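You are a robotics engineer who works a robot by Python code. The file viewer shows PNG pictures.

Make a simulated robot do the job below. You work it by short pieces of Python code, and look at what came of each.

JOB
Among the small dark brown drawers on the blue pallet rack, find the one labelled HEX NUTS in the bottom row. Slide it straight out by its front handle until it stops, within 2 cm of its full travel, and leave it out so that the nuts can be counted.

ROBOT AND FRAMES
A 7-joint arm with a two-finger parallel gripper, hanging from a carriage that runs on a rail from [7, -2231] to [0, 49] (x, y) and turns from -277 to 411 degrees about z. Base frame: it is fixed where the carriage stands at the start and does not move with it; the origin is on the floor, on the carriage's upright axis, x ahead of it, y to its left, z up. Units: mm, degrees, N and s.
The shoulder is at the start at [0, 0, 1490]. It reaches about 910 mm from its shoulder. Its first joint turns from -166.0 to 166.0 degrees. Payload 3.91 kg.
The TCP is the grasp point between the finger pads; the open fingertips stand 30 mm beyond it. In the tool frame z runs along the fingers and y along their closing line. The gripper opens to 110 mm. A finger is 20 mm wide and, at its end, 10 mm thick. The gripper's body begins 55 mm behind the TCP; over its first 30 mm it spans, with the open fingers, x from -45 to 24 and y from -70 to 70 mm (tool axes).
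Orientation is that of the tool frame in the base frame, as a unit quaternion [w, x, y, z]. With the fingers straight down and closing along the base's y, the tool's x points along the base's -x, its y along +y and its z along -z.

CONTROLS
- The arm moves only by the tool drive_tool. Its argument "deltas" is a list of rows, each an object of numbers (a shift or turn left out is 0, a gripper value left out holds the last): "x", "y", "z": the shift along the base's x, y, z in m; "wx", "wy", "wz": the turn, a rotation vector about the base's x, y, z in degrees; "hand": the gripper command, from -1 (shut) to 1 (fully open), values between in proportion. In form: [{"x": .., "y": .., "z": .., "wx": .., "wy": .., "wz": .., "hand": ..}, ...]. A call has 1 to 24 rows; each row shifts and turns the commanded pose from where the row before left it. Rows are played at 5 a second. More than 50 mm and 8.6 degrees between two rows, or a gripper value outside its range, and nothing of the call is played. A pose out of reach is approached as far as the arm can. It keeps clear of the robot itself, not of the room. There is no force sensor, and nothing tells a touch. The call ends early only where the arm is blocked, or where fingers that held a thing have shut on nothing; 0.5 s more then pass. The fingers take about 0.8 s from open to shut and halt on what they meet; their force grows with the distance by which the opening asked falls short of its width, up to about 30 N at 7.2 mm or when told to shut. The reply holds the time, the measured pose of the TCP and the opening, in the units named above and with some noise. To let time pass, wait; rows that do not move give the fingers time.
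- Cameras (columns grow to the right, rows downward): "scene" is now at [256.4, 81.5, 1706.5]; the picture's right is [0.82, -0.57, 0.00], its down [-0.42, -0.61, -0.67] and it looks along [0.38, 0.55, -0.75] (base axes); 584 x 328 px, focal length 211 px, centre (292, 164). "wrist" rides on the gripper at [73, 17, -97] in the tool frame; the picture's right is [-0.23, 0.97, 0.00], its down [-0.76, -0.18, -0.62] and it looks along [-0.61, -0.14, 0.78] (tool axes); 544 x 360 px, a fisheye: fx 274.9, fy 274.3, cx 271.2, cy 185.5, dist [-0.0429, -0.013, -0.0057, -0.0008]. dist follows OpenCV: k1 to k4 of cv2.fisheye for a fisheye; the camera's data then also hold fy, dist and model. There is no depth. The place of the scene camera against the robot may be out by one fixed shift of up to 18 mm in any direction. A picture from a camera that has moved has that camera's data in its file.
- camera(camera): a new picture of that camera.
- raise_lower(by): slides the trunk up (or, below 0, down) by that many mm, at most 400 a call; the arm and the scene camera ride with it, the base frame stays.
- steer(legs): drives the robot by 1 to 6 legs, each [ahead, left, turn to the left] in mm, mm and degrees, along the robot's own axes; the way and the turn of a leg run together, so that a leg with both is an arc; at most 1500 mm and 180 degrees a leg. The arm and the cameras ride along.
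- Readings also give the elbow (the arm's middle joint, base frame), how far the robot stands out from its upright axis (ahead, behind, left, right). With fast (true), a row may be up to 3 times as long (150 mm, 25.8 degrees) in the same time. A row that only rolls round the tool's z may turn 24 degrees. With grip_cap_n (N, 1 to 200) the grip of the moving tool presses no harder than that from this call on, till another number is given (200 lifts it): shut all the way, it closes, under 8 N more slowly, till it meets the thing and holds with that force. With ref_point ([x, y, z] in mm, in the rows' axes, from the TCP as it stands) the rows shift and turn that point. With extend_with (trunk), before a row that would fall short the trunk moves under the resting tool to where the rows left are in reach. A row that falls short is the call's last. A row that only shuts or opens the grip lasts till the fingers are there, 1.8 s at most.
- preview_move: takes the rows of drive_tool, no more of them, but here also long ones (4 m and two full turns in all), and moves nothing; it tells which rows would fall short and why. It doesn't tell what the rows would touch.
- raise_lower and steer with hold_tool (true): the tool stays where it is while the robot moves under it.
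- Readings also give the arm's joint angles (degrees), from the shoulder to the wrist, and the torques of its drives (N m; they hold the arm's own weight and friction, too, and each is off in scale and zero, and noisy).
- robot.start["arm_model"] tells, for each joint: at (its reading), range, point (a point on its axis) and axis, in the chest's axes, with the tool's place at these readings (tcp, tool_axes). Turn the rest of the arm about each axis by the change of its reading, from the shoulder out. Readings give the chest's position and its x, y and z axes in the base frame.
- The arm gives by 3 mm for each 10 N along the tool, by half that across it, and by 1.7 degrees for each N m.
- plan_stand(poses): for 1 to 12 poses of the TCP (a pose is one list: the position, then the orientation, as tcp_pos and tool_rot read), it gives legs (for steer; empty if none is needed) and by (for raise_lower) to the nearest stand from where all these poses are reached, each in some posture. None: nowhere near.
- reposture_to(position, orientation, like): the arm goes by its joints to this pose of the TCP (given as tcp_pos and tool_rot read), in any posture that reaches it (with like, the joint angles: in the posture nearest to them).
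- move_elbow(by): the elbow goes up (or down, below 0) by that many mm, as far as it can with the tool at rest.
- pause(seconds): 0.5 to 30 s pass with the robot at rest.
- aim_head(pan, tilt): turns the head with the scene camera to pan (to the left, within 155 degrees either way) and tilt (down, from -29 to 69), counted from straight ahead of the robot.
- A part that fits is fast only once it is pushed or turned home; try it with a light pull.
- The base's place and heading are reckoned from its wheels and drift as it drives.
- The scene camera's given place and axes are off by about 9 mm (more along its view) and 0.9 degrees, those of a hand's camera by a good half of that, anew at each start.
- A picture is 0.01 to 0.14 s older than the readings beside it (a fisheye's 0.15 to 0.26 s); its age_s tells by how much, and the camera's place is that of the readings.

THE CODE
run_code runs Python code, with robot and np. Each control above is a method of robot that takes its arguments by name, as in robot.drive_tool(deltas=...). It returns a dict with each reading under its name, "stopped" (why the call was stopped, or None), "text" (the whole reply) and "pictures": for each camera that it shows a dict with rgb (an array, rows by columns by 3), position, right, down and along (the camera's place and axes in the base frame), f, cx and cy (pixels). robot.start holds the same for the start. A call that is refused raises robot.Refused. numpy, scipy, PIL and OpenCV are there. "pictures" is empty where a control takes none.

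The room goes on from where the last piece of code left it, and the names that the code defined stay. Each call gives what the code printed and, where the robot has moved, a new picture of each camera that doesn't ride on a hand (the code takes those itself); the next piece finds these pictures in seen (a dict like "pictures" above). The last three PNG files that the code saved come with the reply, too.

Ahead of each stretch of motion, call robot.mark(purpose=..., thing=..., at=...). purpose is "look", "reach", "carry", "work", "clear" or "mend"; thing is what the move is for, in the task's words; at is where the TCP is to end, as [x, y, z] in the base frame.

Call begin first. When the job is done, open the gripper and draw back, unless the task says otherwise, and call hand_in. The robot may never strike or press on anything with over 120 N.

Request:
begin()

```text
The code runs in /workdir/runs/start0.
time_s: 0.0
tcp_pos: [501.0, -155.6, 1519.0]
tool_rot: [0.001, 0.0, 1.0, 0.001]
finger_gap: 110.0
joint angles: [61.1, 110.2, -76.1, 82.6, 109.0, -105.4, 26.6]
joint torques: [0.13, 19.72, 9.72, -2.11, 0.19, -0.16, 0.07]
elbow: [192.4, -271.7, 1619.9]
trunk travel left (down, up): [-412.0, 168.0]
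robot x, y, heading: [2.3, 0.0, -0.2]
stands out: [553.0, 96.0, 132.0, 346.0]
chest position: [-0.8, -0.0, 1490.0]
chest axes: [[1.0, 0.0, 0.0], [0.0, 1.0, 0.0], [0.0, 0.0, 1.0]]
head pan, tilt: [55.3, 48.2]
at 0 s; pictures: scene
```

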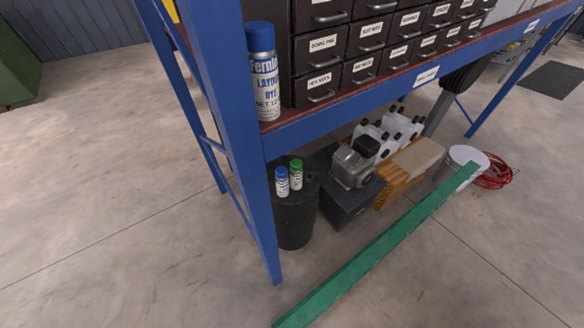

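```python
from PIL import Image
import cv2
s=robot.start
for k,v in s.items():
    if k not in('pictures',): print(k,v)
p=s['pictures']['scene']
print({k:v for k,v in p.items() if k!='rgb'})
im=Image.fromarray(p['rgb'])
im.crop((230,0,530,150)).resize((1500,750),Image.LANCZOS).save('a.png')
w=robot.camera(camera='wrist')
pw=w['pictures']['wrist']
print({k:v for k,v in pw.items() if k!='rgb'})
Image.fromarray(pw['rgb']).resize((1088,720),Image.LANCZOS).save('w.png')
```

```text
stopped None
text time_s: 0.0
tcp_pos: [501.0, -155.6, 1519.0]
tool_rot: [0.001, 0.0, 1.0, 0.001]
finger_gap: 110.0
joint angles: [61.1, 110.2, -76.1, 82.6, 109.0, -105.4, 26.6]
joint torques: [0.13, 19.72, 9.72, -2.11, 0.19, -0.16, 0.07]
elbow: [192.4, -271.7, 1619.9]
trunk travel left (down, up): [-412.0, 168.0]
robot x, y, heading: [2.3, 0.0, -0.2]
stands out: [553.0, 96.0, 132.0, 346.0]
chest position: [-0.8, -0.0, 1490.0]
chest axes: [[1.0, 0.0, 0.0], [0.0, 1.0, 0.0], [0.0, 0.0, 1.0]]
head pan, tilt: [55.3, 48.2]
time_s 0.0
tcp_pos [501.0, -155.6, 1519.0]
tool_rot [0.001, 0.0, 1.0, 0.001]
finger_gap 110.0
joint angles [61.1, 110.2, -76.1, 82.6, 109.0, -105.4, 26.6]
joint torques [0.13, 19.72, 9.72, -2.11, 0.19, -0.16, 0.07]
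elbow [192.4, -271.7, 1619.9]
trunk travel left (down, up) [-412.0, 168.0]
robot x, y, heading [2.3, 0.0, -0.2]
stands out [553.0, 96.0, 132.0, 346.0]
chest position [-0.8, -0.0, 1490.0]
chest axes [[1.0, 0.0, 0.0], [0.0, 1.0, 0.0], [0.0, 0.0, 1.0]]
head pan, tilt [55.3, 48.2]
arm_model {'at': [61.09, 110.17, -76.14, 82.63, 108.96, -105.45, 26.63], 'range': [[-164.0, 164.0], [-66.0, 124.0], [-147.0, 147.0], [2.0, 147.0], [-164.0, 164.0], [-115.0, 115.0], [-172.0, 172.0]], 'point': [[0.0, 0.0, 102.8], [0.0, 0.0, 0.0], [48.4, -87.7, 36.8], [191.8, -271.9, 131.1], [299.7, -257.4, 172.3], [501.4, -156.3, 234.9], [501.5, -156.3, 164.9]], 'axis': [[0.0, 0.0, -1.0], [-0.8754, -0.4835, 0.0], [0.4538, -0.8217, 0.3449], [-0.3716, 0.1773, 0.9113], [0.8614, 0.4319, 0.2672], [0.4482, -0.894, 0.0001], [0.0008, 0.0003, -1.0]], 'slides': [False, False, False, False, False, False, False], 'tcp': [501.6, -156.2, 29.9], 'tool_axes': [[-1.0, 0.0, -0.0008], [0.0, 1.0, 0.0003], [0.0008, 0.0003, -1.0]]}
{'position': array([ 256.4,   81.5, 1706.5]), 'right': array([ 0.8225, -0.5688,  0.    ]), 'down': array([-0.4241, -0.6133, -0.6663]), 'along': array([ 0.379 ,  0.548 , -0.7457]), 'f': 211.3, 'cx': 292.0, 'cy': 164.0, 'age_s': 0.012}
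{'position': array([ 428. , -140. , 1615.9]), 'right': array([ 0.2272,  0.9738, -0.0014]), 'down': array([ 0.7617, -0.1768,  0.6234]), 'along': array([ 0.6068, -0.1427, -0.7819]), 'f': 274.9, 'cx': 271.2, 'cy': 185.5, 'fy': 274.3, 'dist': array([-0.0429, -0.013 , -0.0057, -0.0008]), 'model': 'fisheye', 'age_s': 0.198}
at 0 s; pictures: a.png, w.png
```

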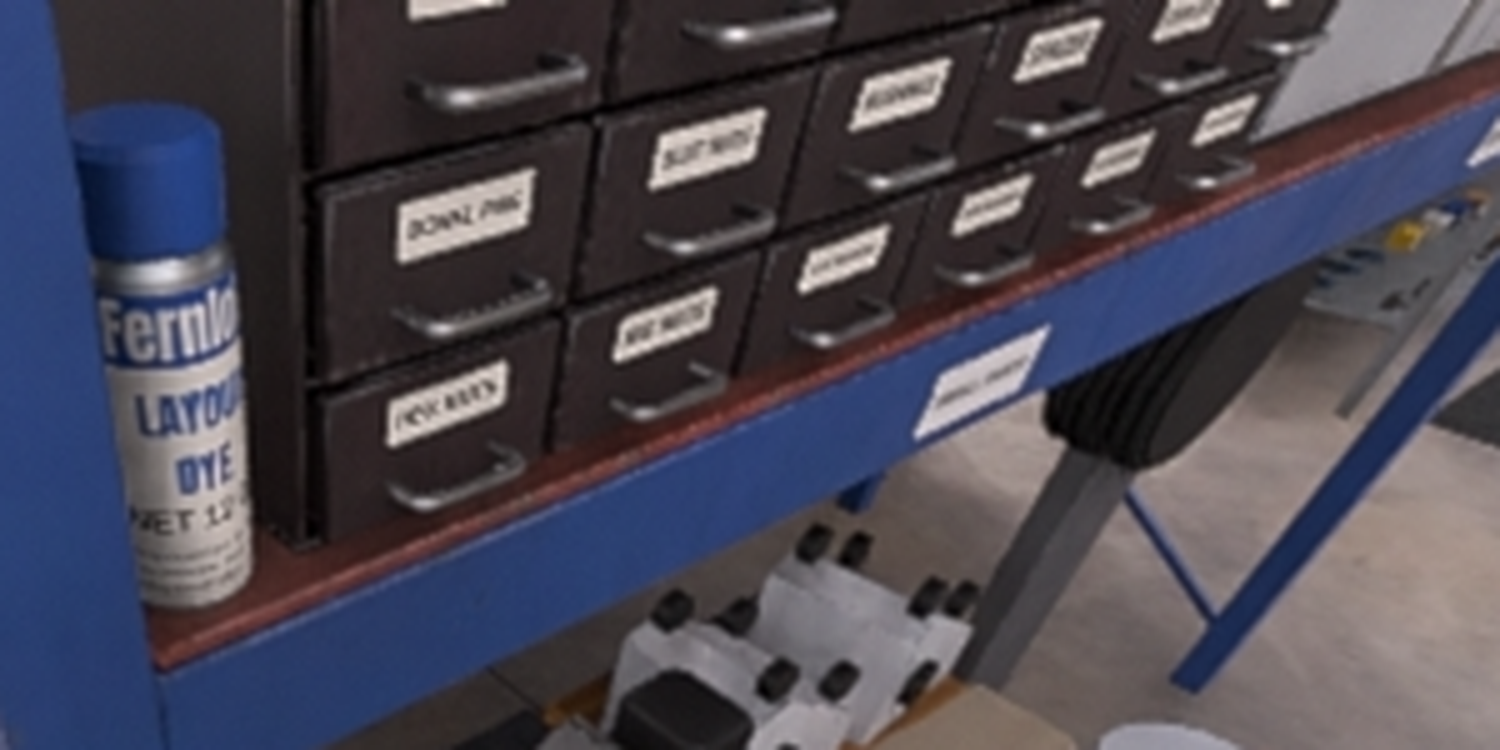

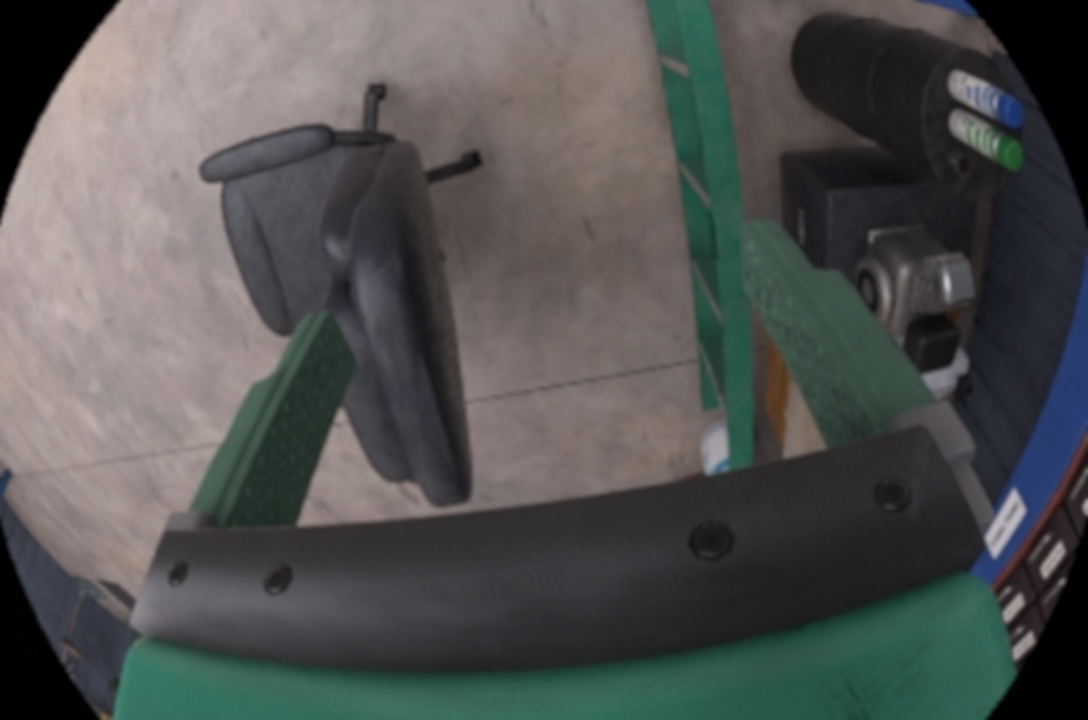

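```python
def ray(p,u,v):
    if p.get('model')=='fisheye':
        K=np.array([[p['f'],0,p['cx']],[0,p['fy'],p['cy']],[0,0,1.]])
        x,y=cv2.fisheye.undistortPoints(np.array([[[u,v]]],float),K,np.array(p['dist'],float))[0,0]
    else:
        x,y=(u-p['cx'])/p['f'],(v-p['cy'])/p['f']
    d=x*np.array(p['right'])+y*np.array(p['down'])+np.array(p['along'])
    return np.array(p['position'],float),d/np.linalg.norm(d)
def hit(p,u,v,ax,val):
    o,d=ray(p,u,v); return o+d*(val-o[ax])/d[ax]
def proj(p,X):
    X=np.atleast_2d(X)-np.array(p['position'])
    c=np.stack([X@p['right'],X@p['down'],X@p['along']],1)
    if p.get('model')=='fisheye':
        r=np.hypot(c[:,0],c[:,1]); th=np.arctan2(r,c[:,2]); k=p['dist']
        td=th*(1+k[0]*th**2+k[1]*th**4+k[2]*th**6+k[3]*th**8)
        return np.stack([p['cx']+p['f']*td*c[:,0]/r,p['cy']+p['fy']*td*c[:,1]/r],1)
    return np.stack([p['cx']+p['f']*c[:,0]/c[:,2],p['cy']+p['f']*c[:,1]/c[:,2]],1)
def avg(cam,n=8):
    ps=[robot.camera(camera=cam)['pictures'][cam] for i in range(n)]
    q=dict(ps[-1]); q['rgb']=np.mean([x['rgb'].astype(float) for x in ps],0)
    for k in('position','right','down','along'): q[k]=np.mean([x[k] for x in ps],0)
    return q
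def crop(p,box,sc,name,gamma=1.0):
    a=(255*(np.clip(p['rgb'],0,255)/255.)**gamma).astype(np.uint8)
    im=Image.fromarray(a).crop(box); im=im.resize((im.width*sc,im.height*sc),Image.BICUBIC); im.save(name); return im
P0=avg('scene')
crop(P0,(280,20,400,120),10,'a.png',0.7)
crop(P0,(0,0,584,328),3,'b.png',0.8)
print(hit(P0,277,286,2,0),hit(P0,467,138,2,0),hit(P0,223,193,2,0))
```

```text
[370.74774803 435.16568907   0.        ] [3116.4962589   473.29410808    0.        ] [ 362.82211638 1405.62775637    0.        ]
at 0 s; pictures: a.png, b.png
```

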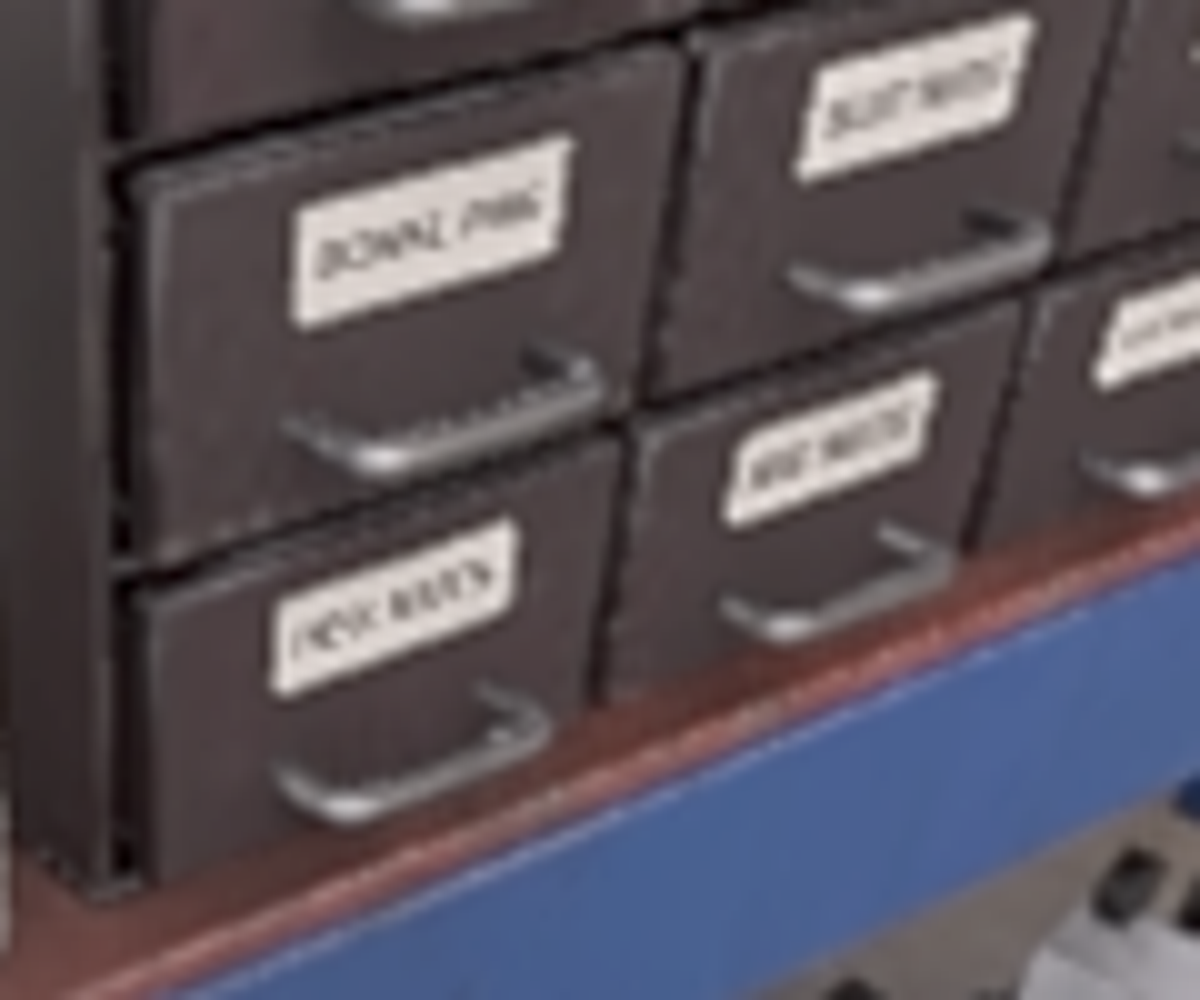

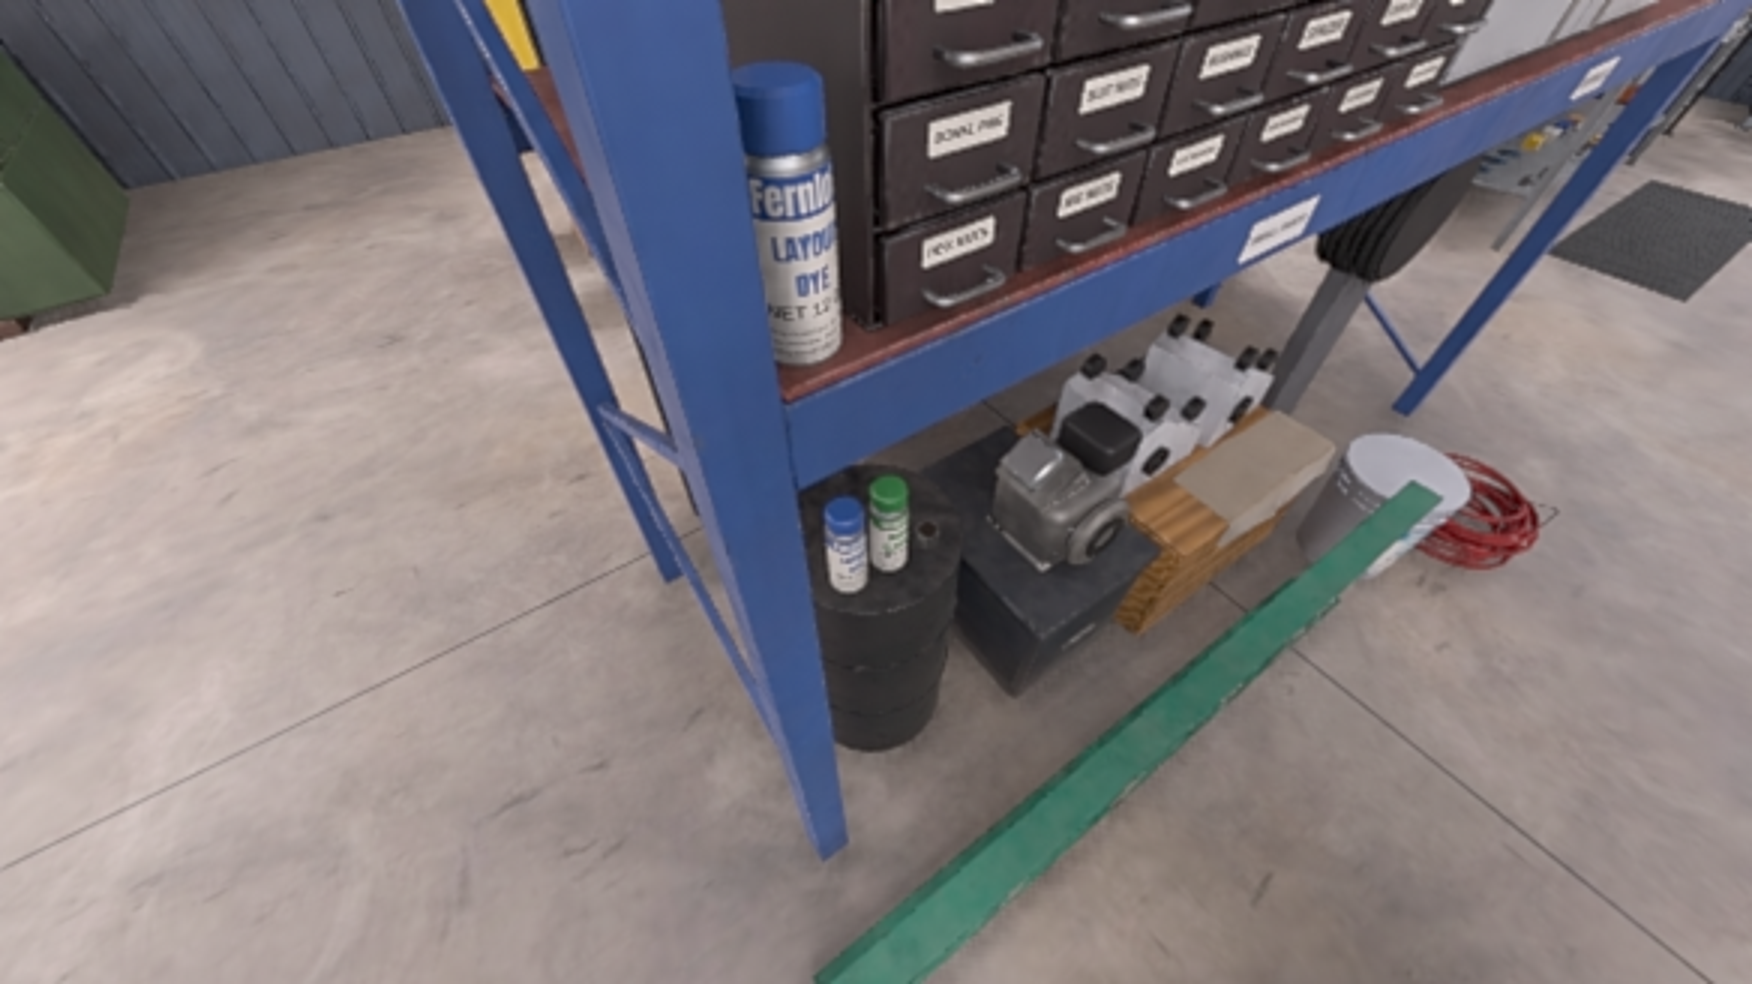

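```python
W0=avg('wrist')
crop(W0,(464,200,544,350),8,'a.png',0.7)
crop(P0,(390,10,500,110),10,'b.png',0.7)
for y in (430,450,470):
    print(y,[hit(P0,u,v,1,y).round() for u,v in [(293.5,79.5),(341.5,63),(294,107.5),(338.5,91),(307.5,96.5),(327.5,88.5),(262,134),(266,162)]])
```

```text
430 [array([ 501.,  430., 1495.]), array([ 638.,  430., 1496.]), array([ 503.,  430., 1427.]), array([ 644.,  430., 1423.]), array([ 542.,  430., 1442.]), array([ 603.,  430., 1443.]), array([ 413.,  430., 1390.]), array([ 414.,  430., 1293.])]
450 [array([ 515.,  450., 1483.]), array([ 660.,  450., 1484.]), array([ 517.,  450., 1411.]), array([ 667.,  450., 1407.]), array([ 558.,  450., 1427.]), array([ 623.,  450., 1428.]), array([ 422.,  450., 1371.]), array([ 423.,  450., 1270.])]
470 [array([ 529.,  470., 1471.]), array([ 681.,  470., 1472.]), array([ 531.,  470., 1394.]), array([ 689.,  470., 1391.]), array([ 574.,  470., 1412.]), array([ 643.,  470., 1413.]), array([ 431.,  470., 1353.]), array([ 432.,  470., 1246.])]
at 0 s; pictures: a.png, b.png
```

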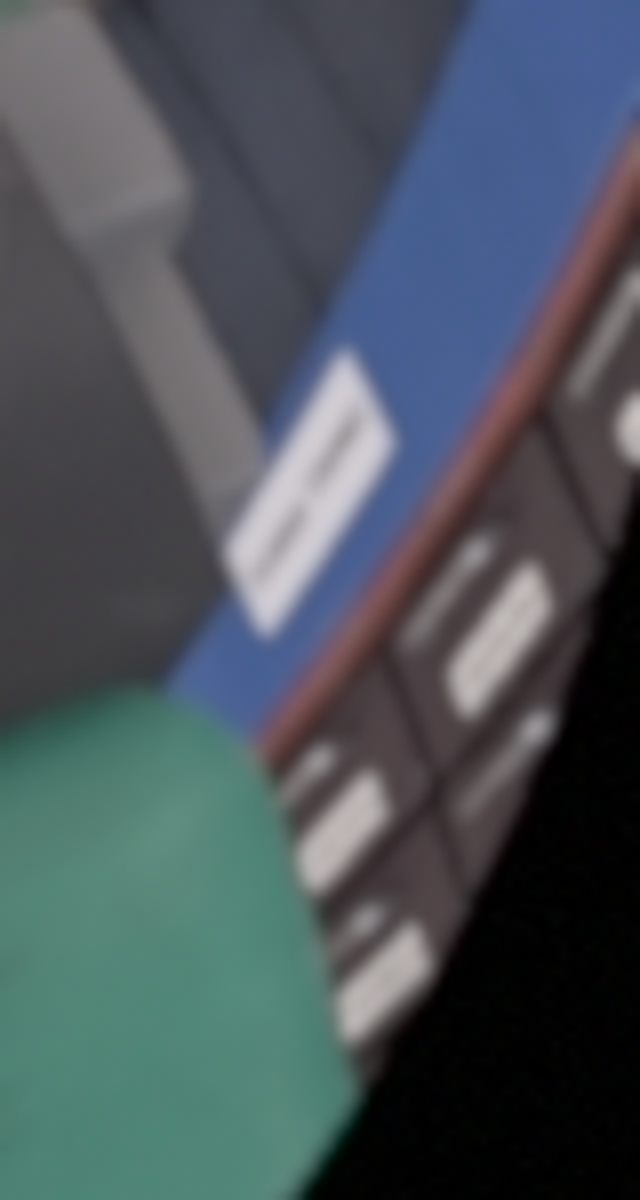

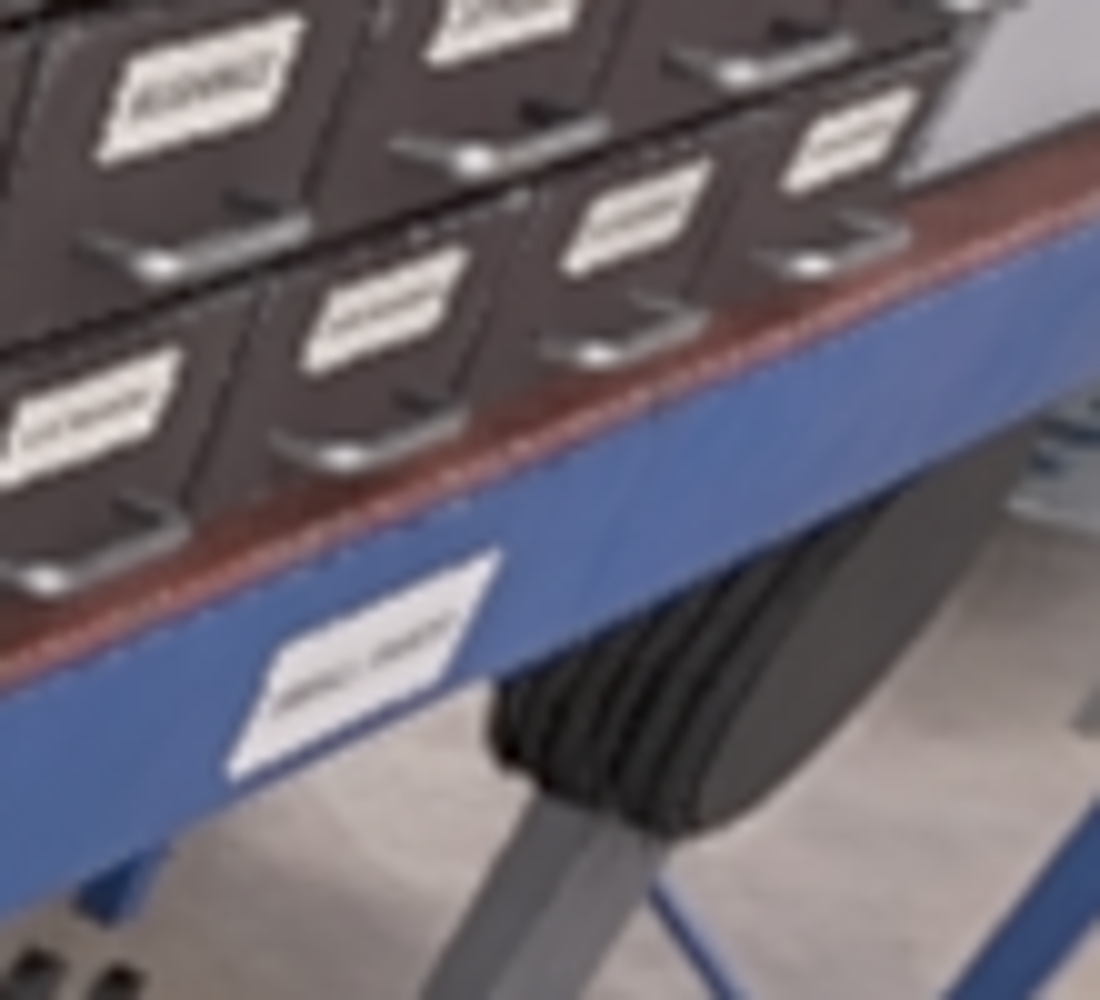

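```python
def tri(obs):
    A=np.zeros((3,3));b=np.zeros(3);R=[]
    for p,u,v in obs:
        o,d=ray(p,u,v);M=np.eye(3)-np.outer(d,d);A+=M;b+=M@o;R.append((o,M))
    X=np.linalg.solve(A,b)
    return X.round(1),[round(float(np.linalg.norm(M@(X-o))),1) for o,M in R]
def px(box,sc,x,y): return box[0]+x/sc-0.5,box[1]+y/sc-0.5
bw=(464,200);bs=(390,10)
for a,b in [((345,345),(228,783)),((400,442),(280,642)),((265,642),(502,547)),((222,555),(455,675))]:
    print(tri([(W0,*px(bw,8,*a)),(P0,*px(bs,10,*b))]))
# drawer labels
for a,b in [((500,640),(385,310)),((345,835),(637,217))]:
    print(tri([(W0,*px(bw,8,*a)),(P0,*px(bs,10,*b))]))
```

```text
(array([1043.3,  432.6, 1304.4]), [4.0, 4.0])
(array([1044.2,  437.1, 1355.5]), [4.4, 4.4])
(array([1183.8,  436. , 1355.1]), [4.8, 4.8])
(array([1177.2,  427.1, 1309.5]), [5.6, 5.6])
(array([1052.3,  454.6, 1456.2]), [4.9, 4.9])
(array([1195.4,  451.2, 1459.9]), [5.4, 5.4])
at 0 s; pictures: none, as the robot has not moved
```

```python
from scipy.spatial.transform import Rotation as Rot
def R_of(q): return Rot.from_quat([q[1],q[2],q[3],q[0]])
Rg=Rot.from_matrix(np.array([[-1,0,0],[0,0,1],[0,1,0]],float).T)
def rows_to(p0,R0,p1,R1,n,h0=None,h1=None,ease=True):
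    t=np.linspace(0,1,n+1)
    s=(0.5*t+0.5*(3*t**2-2*t**3)) if ease else t
    dp=(np.array(p1,float)-np.array(p0,float))/1000; rv=np.degrees((R1*R0.inv()).as_rotvec())
    out=[]
    for i in range(n):
        d=s[i+1]-s[i]
        r=dict(x=dp[0]*d,y=dp[1]*d,z=dp[2]*d,wx=rv[0]*d,wy=rv[1]*d,wz=rv[2]*d)
        if h1 is not None: r['hand']=h0+(h1-h0)*t[i+1]
        out.append({k:float(v) for k,v in r.items()})
    return out
def hand(mm): return mm/55.-1
r1=rows_to(s['tcp_pos'],R_of(s['tool_rot']),[595,270,1430],Rg,15,1,hand(40))
print(robot.preview_move(deltas=r1+[dict(y=0.15),dict(y=-0.15),dict(y=-0.15),dict(y=-0.1)])['text'])
print(robot.preview_move(deltas=r1))
```

```text
every row is in reach
{'stopped': None, 'text': 'every row is in reach', 'every row is in reach': '', 'pictures': {}}
at 0 s; pictures: scene
```

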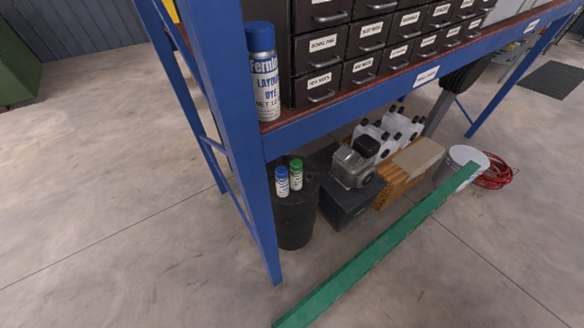

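```python
robot.mark(purpose='reach',thing='front handle of the HEX NUTS drawer',at=[595,280,1430])
r1=rows_to(s['tcp_pos'],R_of(s['tool_rot']),[595,280,1430],Rg,15,1,hand(40))
r=robot.drive_tool(deltas=r1);print(r['text'])
W1=avg('wrist');P1=avg('scene')
crop(W1,(0,0,544,360),3,'w.png',0.8)
print({k:v for k,v in W1.items() if k!='rgb'})
```

```text
time_s: 3.5
tcp_pos: [593.5, 279.6, 1432.4]
tool_rot: [0.001, 0.0, 0.708, 0.706]
finger_gap: 39.8
joint angles: [24.5, 63.2, -60.3, 75.1, 131.1, -54.5, 22.4]
joint torques: [-0.27, 21.27, 9.28, 4.73, 1.14, 0.17, 0.03]
elbow: [309.9, -103.1, 1342.7]
joints allow a turn about the tool's z of: [160.0, -200.0]
trunk travel left (down, up): [-412.0, 168.0]
robot x, y, heading: [2.3, 0.0, -0.2]
stands out: [649.0, 95.0, 309.0, 190.0]
chest position: [-0.8, -0.1, 1489.5]
chest axes: [[1.0, 0.0, 0.0], [0.0, 1.0, -0.0001], [0.0, 0.0001, 1.0]]
head pan, tilt: [55.3, 48.2]
{'position': array([ 521.8,  180.2, 1447.8]), 'right': array([2.252e-01, 1.000e-04, 9.743e-01]), 'down': array([ 0.7611, -0.6243, -0.1759]), 'along': array([ 0.6083,  0.7811, -0.1408]), 'f': 274.9, 'cx': 271.2, 'cy': 185.5, 'fy': 274.3, 'dist': array([-0.0429, -0.013 , -0.0057, -0.0008]), 'model': 'fisheye', 'age_s': 0.205}
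at 4 s; pictures: scene, w.png
```

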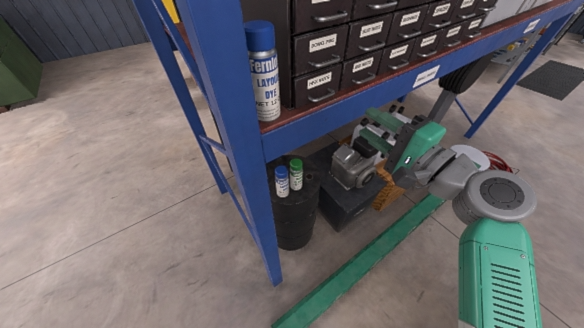

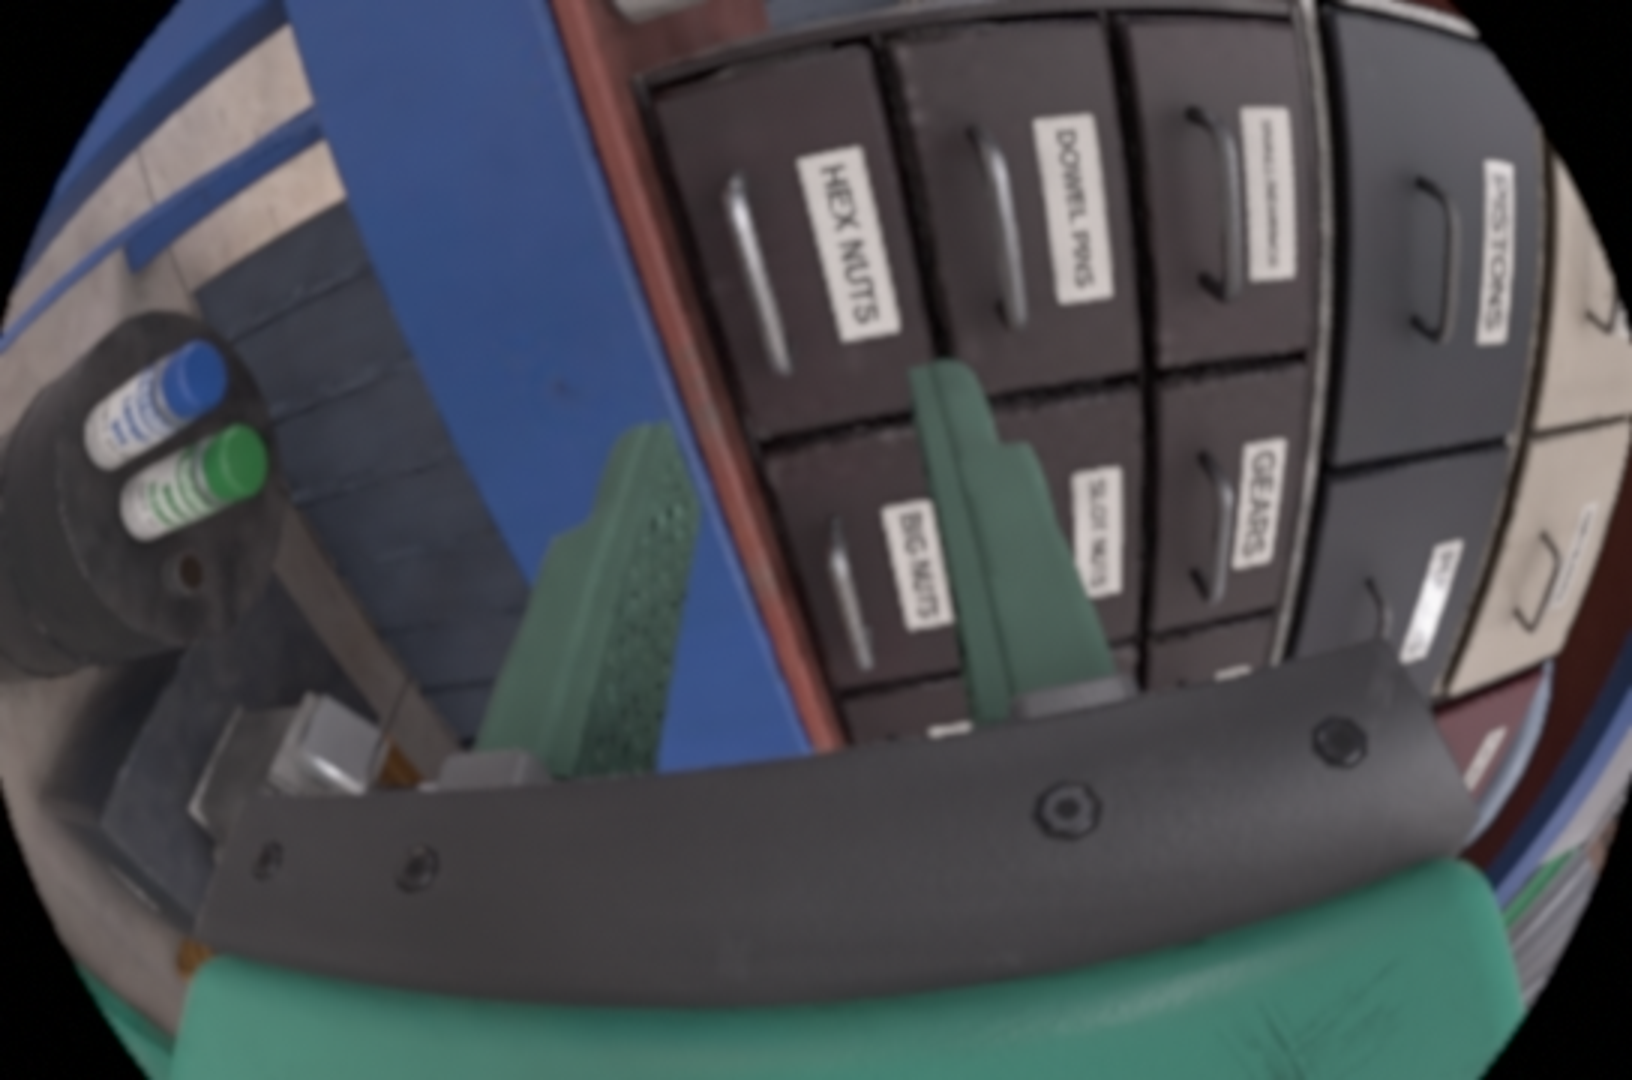

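```python
b0=(0,0);bs=(280,20)
for nm,a,b in [('lab TL',(860,146),(275,605)),('lab TR',(901,330),(517,515)),('lab BR',(843,343),(510,610)),('lab BL',(796,159),(273,702)),
   ('dow TL',(1091,113),(295,210)),('dow TR',(1113,297),(573,133)),('dow BR',(1060,304),(560,248)),('dow BL',(1033,120),(295,333)),
   ('big TL',(925,497),(742,437)),('big BL',(882,506),(725,530)),('big BR',(910,631),(922,455)),
   ('bar L',(737,200),(345,808)),('bar R',(783,368),(545,728))]:
    print(nm,tri([(W1,*px(b0,3,*a)),(P0,*px(bs,10,*b))]))
def ortho(p,y,xr,zr,sc,name,gamma=0.7,grid=20):
    xs=np.arange(xr[0],xr[1],1/sc);zs=np.arange(zr[1],zr[0],-1/sc)
    X,Z=np.meshgrid(xs,zs);uv=proj(p,np.stack([X.ravel(),np.full(X.size,y),Z.ravel()],1)).astype(np.float32)
    a=(255*(np.clip(p['rgb'],0,255)/255.)**gamma).astype(np.uint8)
    o=cv2.remap(a,uv[:,0].reshape(X.shape),uv[:,1].reshape(X.shape),cv2.INTER_CUBIC)
    for x in range(int(np.ceil(xr[0]/grid))*grid,xr[1],grid):
        u=int((x-xr[0])*sc);cv2.line(o,(u,0),(u,12),(255,255,0),1);cv2.putText(o,str(x),(u-14,26),0,0.4,(255,255,0),1)
    for z in range(int(np.ceil(zr[0]/grid))*grid,zr[1],grid):
        v=int((zr[1]-z)*sc);cv2.line(o,(0,v),(12,v),(255,255,0),1);cv2.putText(o,str(z),(14,v+4),0,0.4,(255,255,0),1)
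    Image.fromarray(o).save(name);return o
ortho(W1,455,(480,840),(1340,1580),4,'a.png')
# finger tips overlay
def overlay(p,r,name,box=(150,90,400,280),sc=5):
    im=np.array(crop(p,box,sc,name,0.7));R=R_of(r['tool_rot']);g=r['finger_gap']/2
    for sy in(-1,1):
        pts=[[x,sy*(g+t),30] for x,t in[(10,0),(10,10),(-10,10),(-10,0),(10,0)]]+[[10,sy*g,0],[-10,sy*g,0],[-10,sy*g,30]]
        uv=(proj(p,R.apply(pts)+r['tcp_pos'])+0.5-np.array(box[:2]))*sc
        cv2.polylines(im,[uv.astype(np.int32)],False,(255,255,0),1)
    Image.fromarray(im).save(name)
overlay(W1,r,'b.png')
```

```text
lab TL (array([ 574.9,  477.4, 1452.6]), [0.9, 0.9])
lab TR (array([ 652.3,  477. , 1454.1]), [2.8, 2.8])
lab BR (array([ 650.6,  472.4, 1430.8]), [2.3, 2.3])
lab BL (array([ 573.7,  473.9, 1429.1]), [0.3, 0.3])
dow TL (array([ 575.5,  479.9, 1540.7]), [1.8, 1.8])
dow TR (array([ 654.1,  478.9, 1542. ]), [3.3, 3.3])
dow BR (array([ 652.6,  476.2, 1518.6]), [3.2, 3.2])
dow BL (array([ 575.1,  476.5, 1516.7]), [1.3, 1.3])
big TL (array([ 738.3,  481.8, 1451.5]), [4.5, 4.5])
big BL (array([ 731. ,  473. , 1431.3]), [2.8, 2.8])
big BR (array([ 811.9,  474.3, 1432. ]), [4.2, 4.2])
bar L (array([ 578.9,  448.9, 1408.9]), [0.8, 0.8])
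bar R (array([ 644.7,  447.5, 1409.6]), [2.5, 2.5])
at 4 s; pictures: a.png, b.png
```

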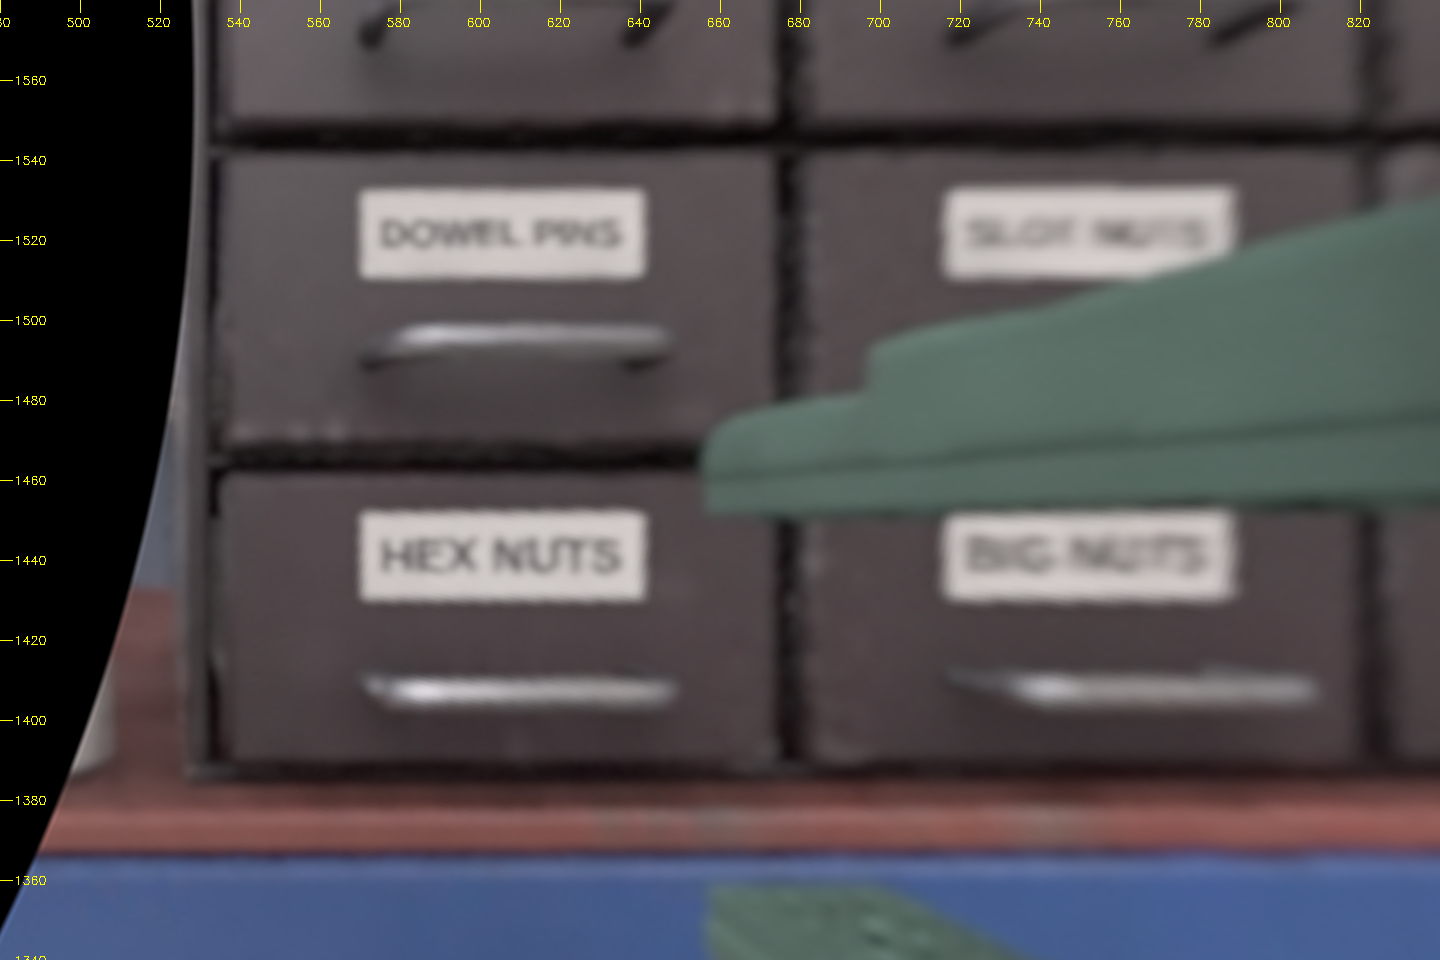

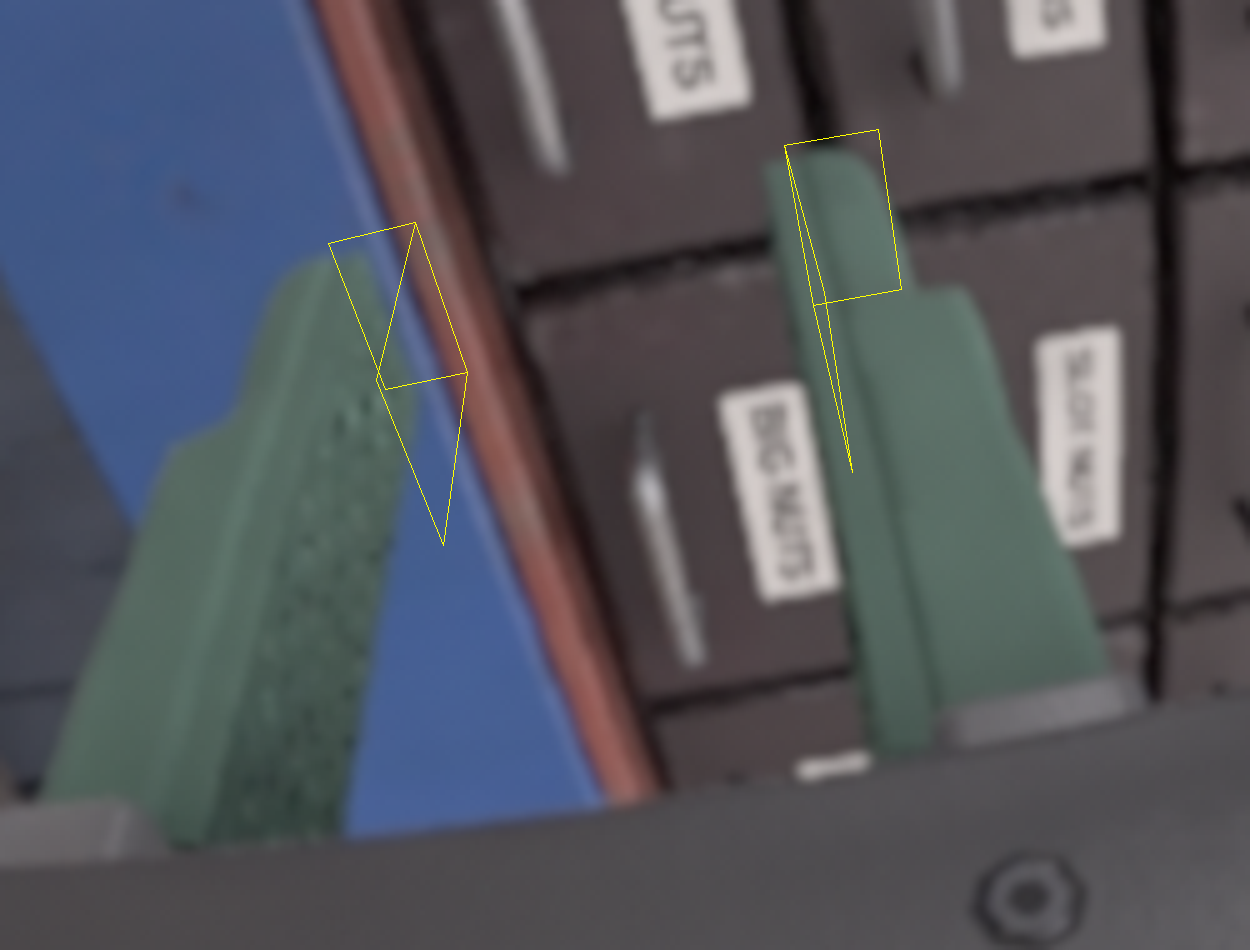

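```python
S1=r
robot.mark(purpose='reach',thing='front handle of the HEX NUTS drawer',at=[610,385,1413])
r=robot.drive_tool(deltas=rows_to(S1['tcp_pos'],R_of(S1['tool_rot']),[610,385,1413],Rg,6,hand(40),hand(22)));print(r['text'])
S2=r
W2=avg('wrist');P2=avg('scene')
crop(W2,(0,0,544,360),3,'w.png',0.8)
crop(P2,(270,50,400,150),9,'a.png',0.7)
print({k:v for k,v in W2.items() if k!='rgb'})
```

```text
time_s: 5.2
tcp_pos: [611.6, 386.5, 1411.5]
tool_rot: [-0.002, -0.001, 0.707, 0.707]
finger_gap: 22.1
joint angles: [8.3, 65.4, -57.7, 60.1, 131.9, -51.1, 15.8]
joint torques: [0.7, 22.97, 8.6, 5.65, 1.02, 0.18, 0.14]
elbow: [333.2, -18.4, 1362.1]
joints allow a turn about the tool's z of: [170.0, -190.0]
trunk travel left (down, up): [-412.0, 168.0]
robot x, y, heading: [2.3, 0.0, -0.2]
stands out: [666.0, 94.0, 416.0, 101.0]
chest position: [-0.8, -0.0, 1489.9]
chest axes: [[1.0, 0.0, 0.0], [0.0, 1.0, 0.0001], [0.0, -0.0001, 1.0]]
head pan, tilt: [55.3, 48.2]
{'position': array([ 538.9,  287.6, 1427.4]), 'right': array([ 0.2267, -0.0026,  0.9739]), 'down': array([ 0.7643, -0.6194, -0.1795]), 'along': array([ 0.6037,  0.7851, -0.1385]), 'f': 274.9, 'cx': 271.2, 'cy': 185.5, 'fy': 274.3, 'dist': array([-0.0429, -0.013 , -0.0057, -0.0008]), 'model': 'fisheye', 'age_s': 0.184}
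at 5 s; pictures: scene, w.png, a.png
```

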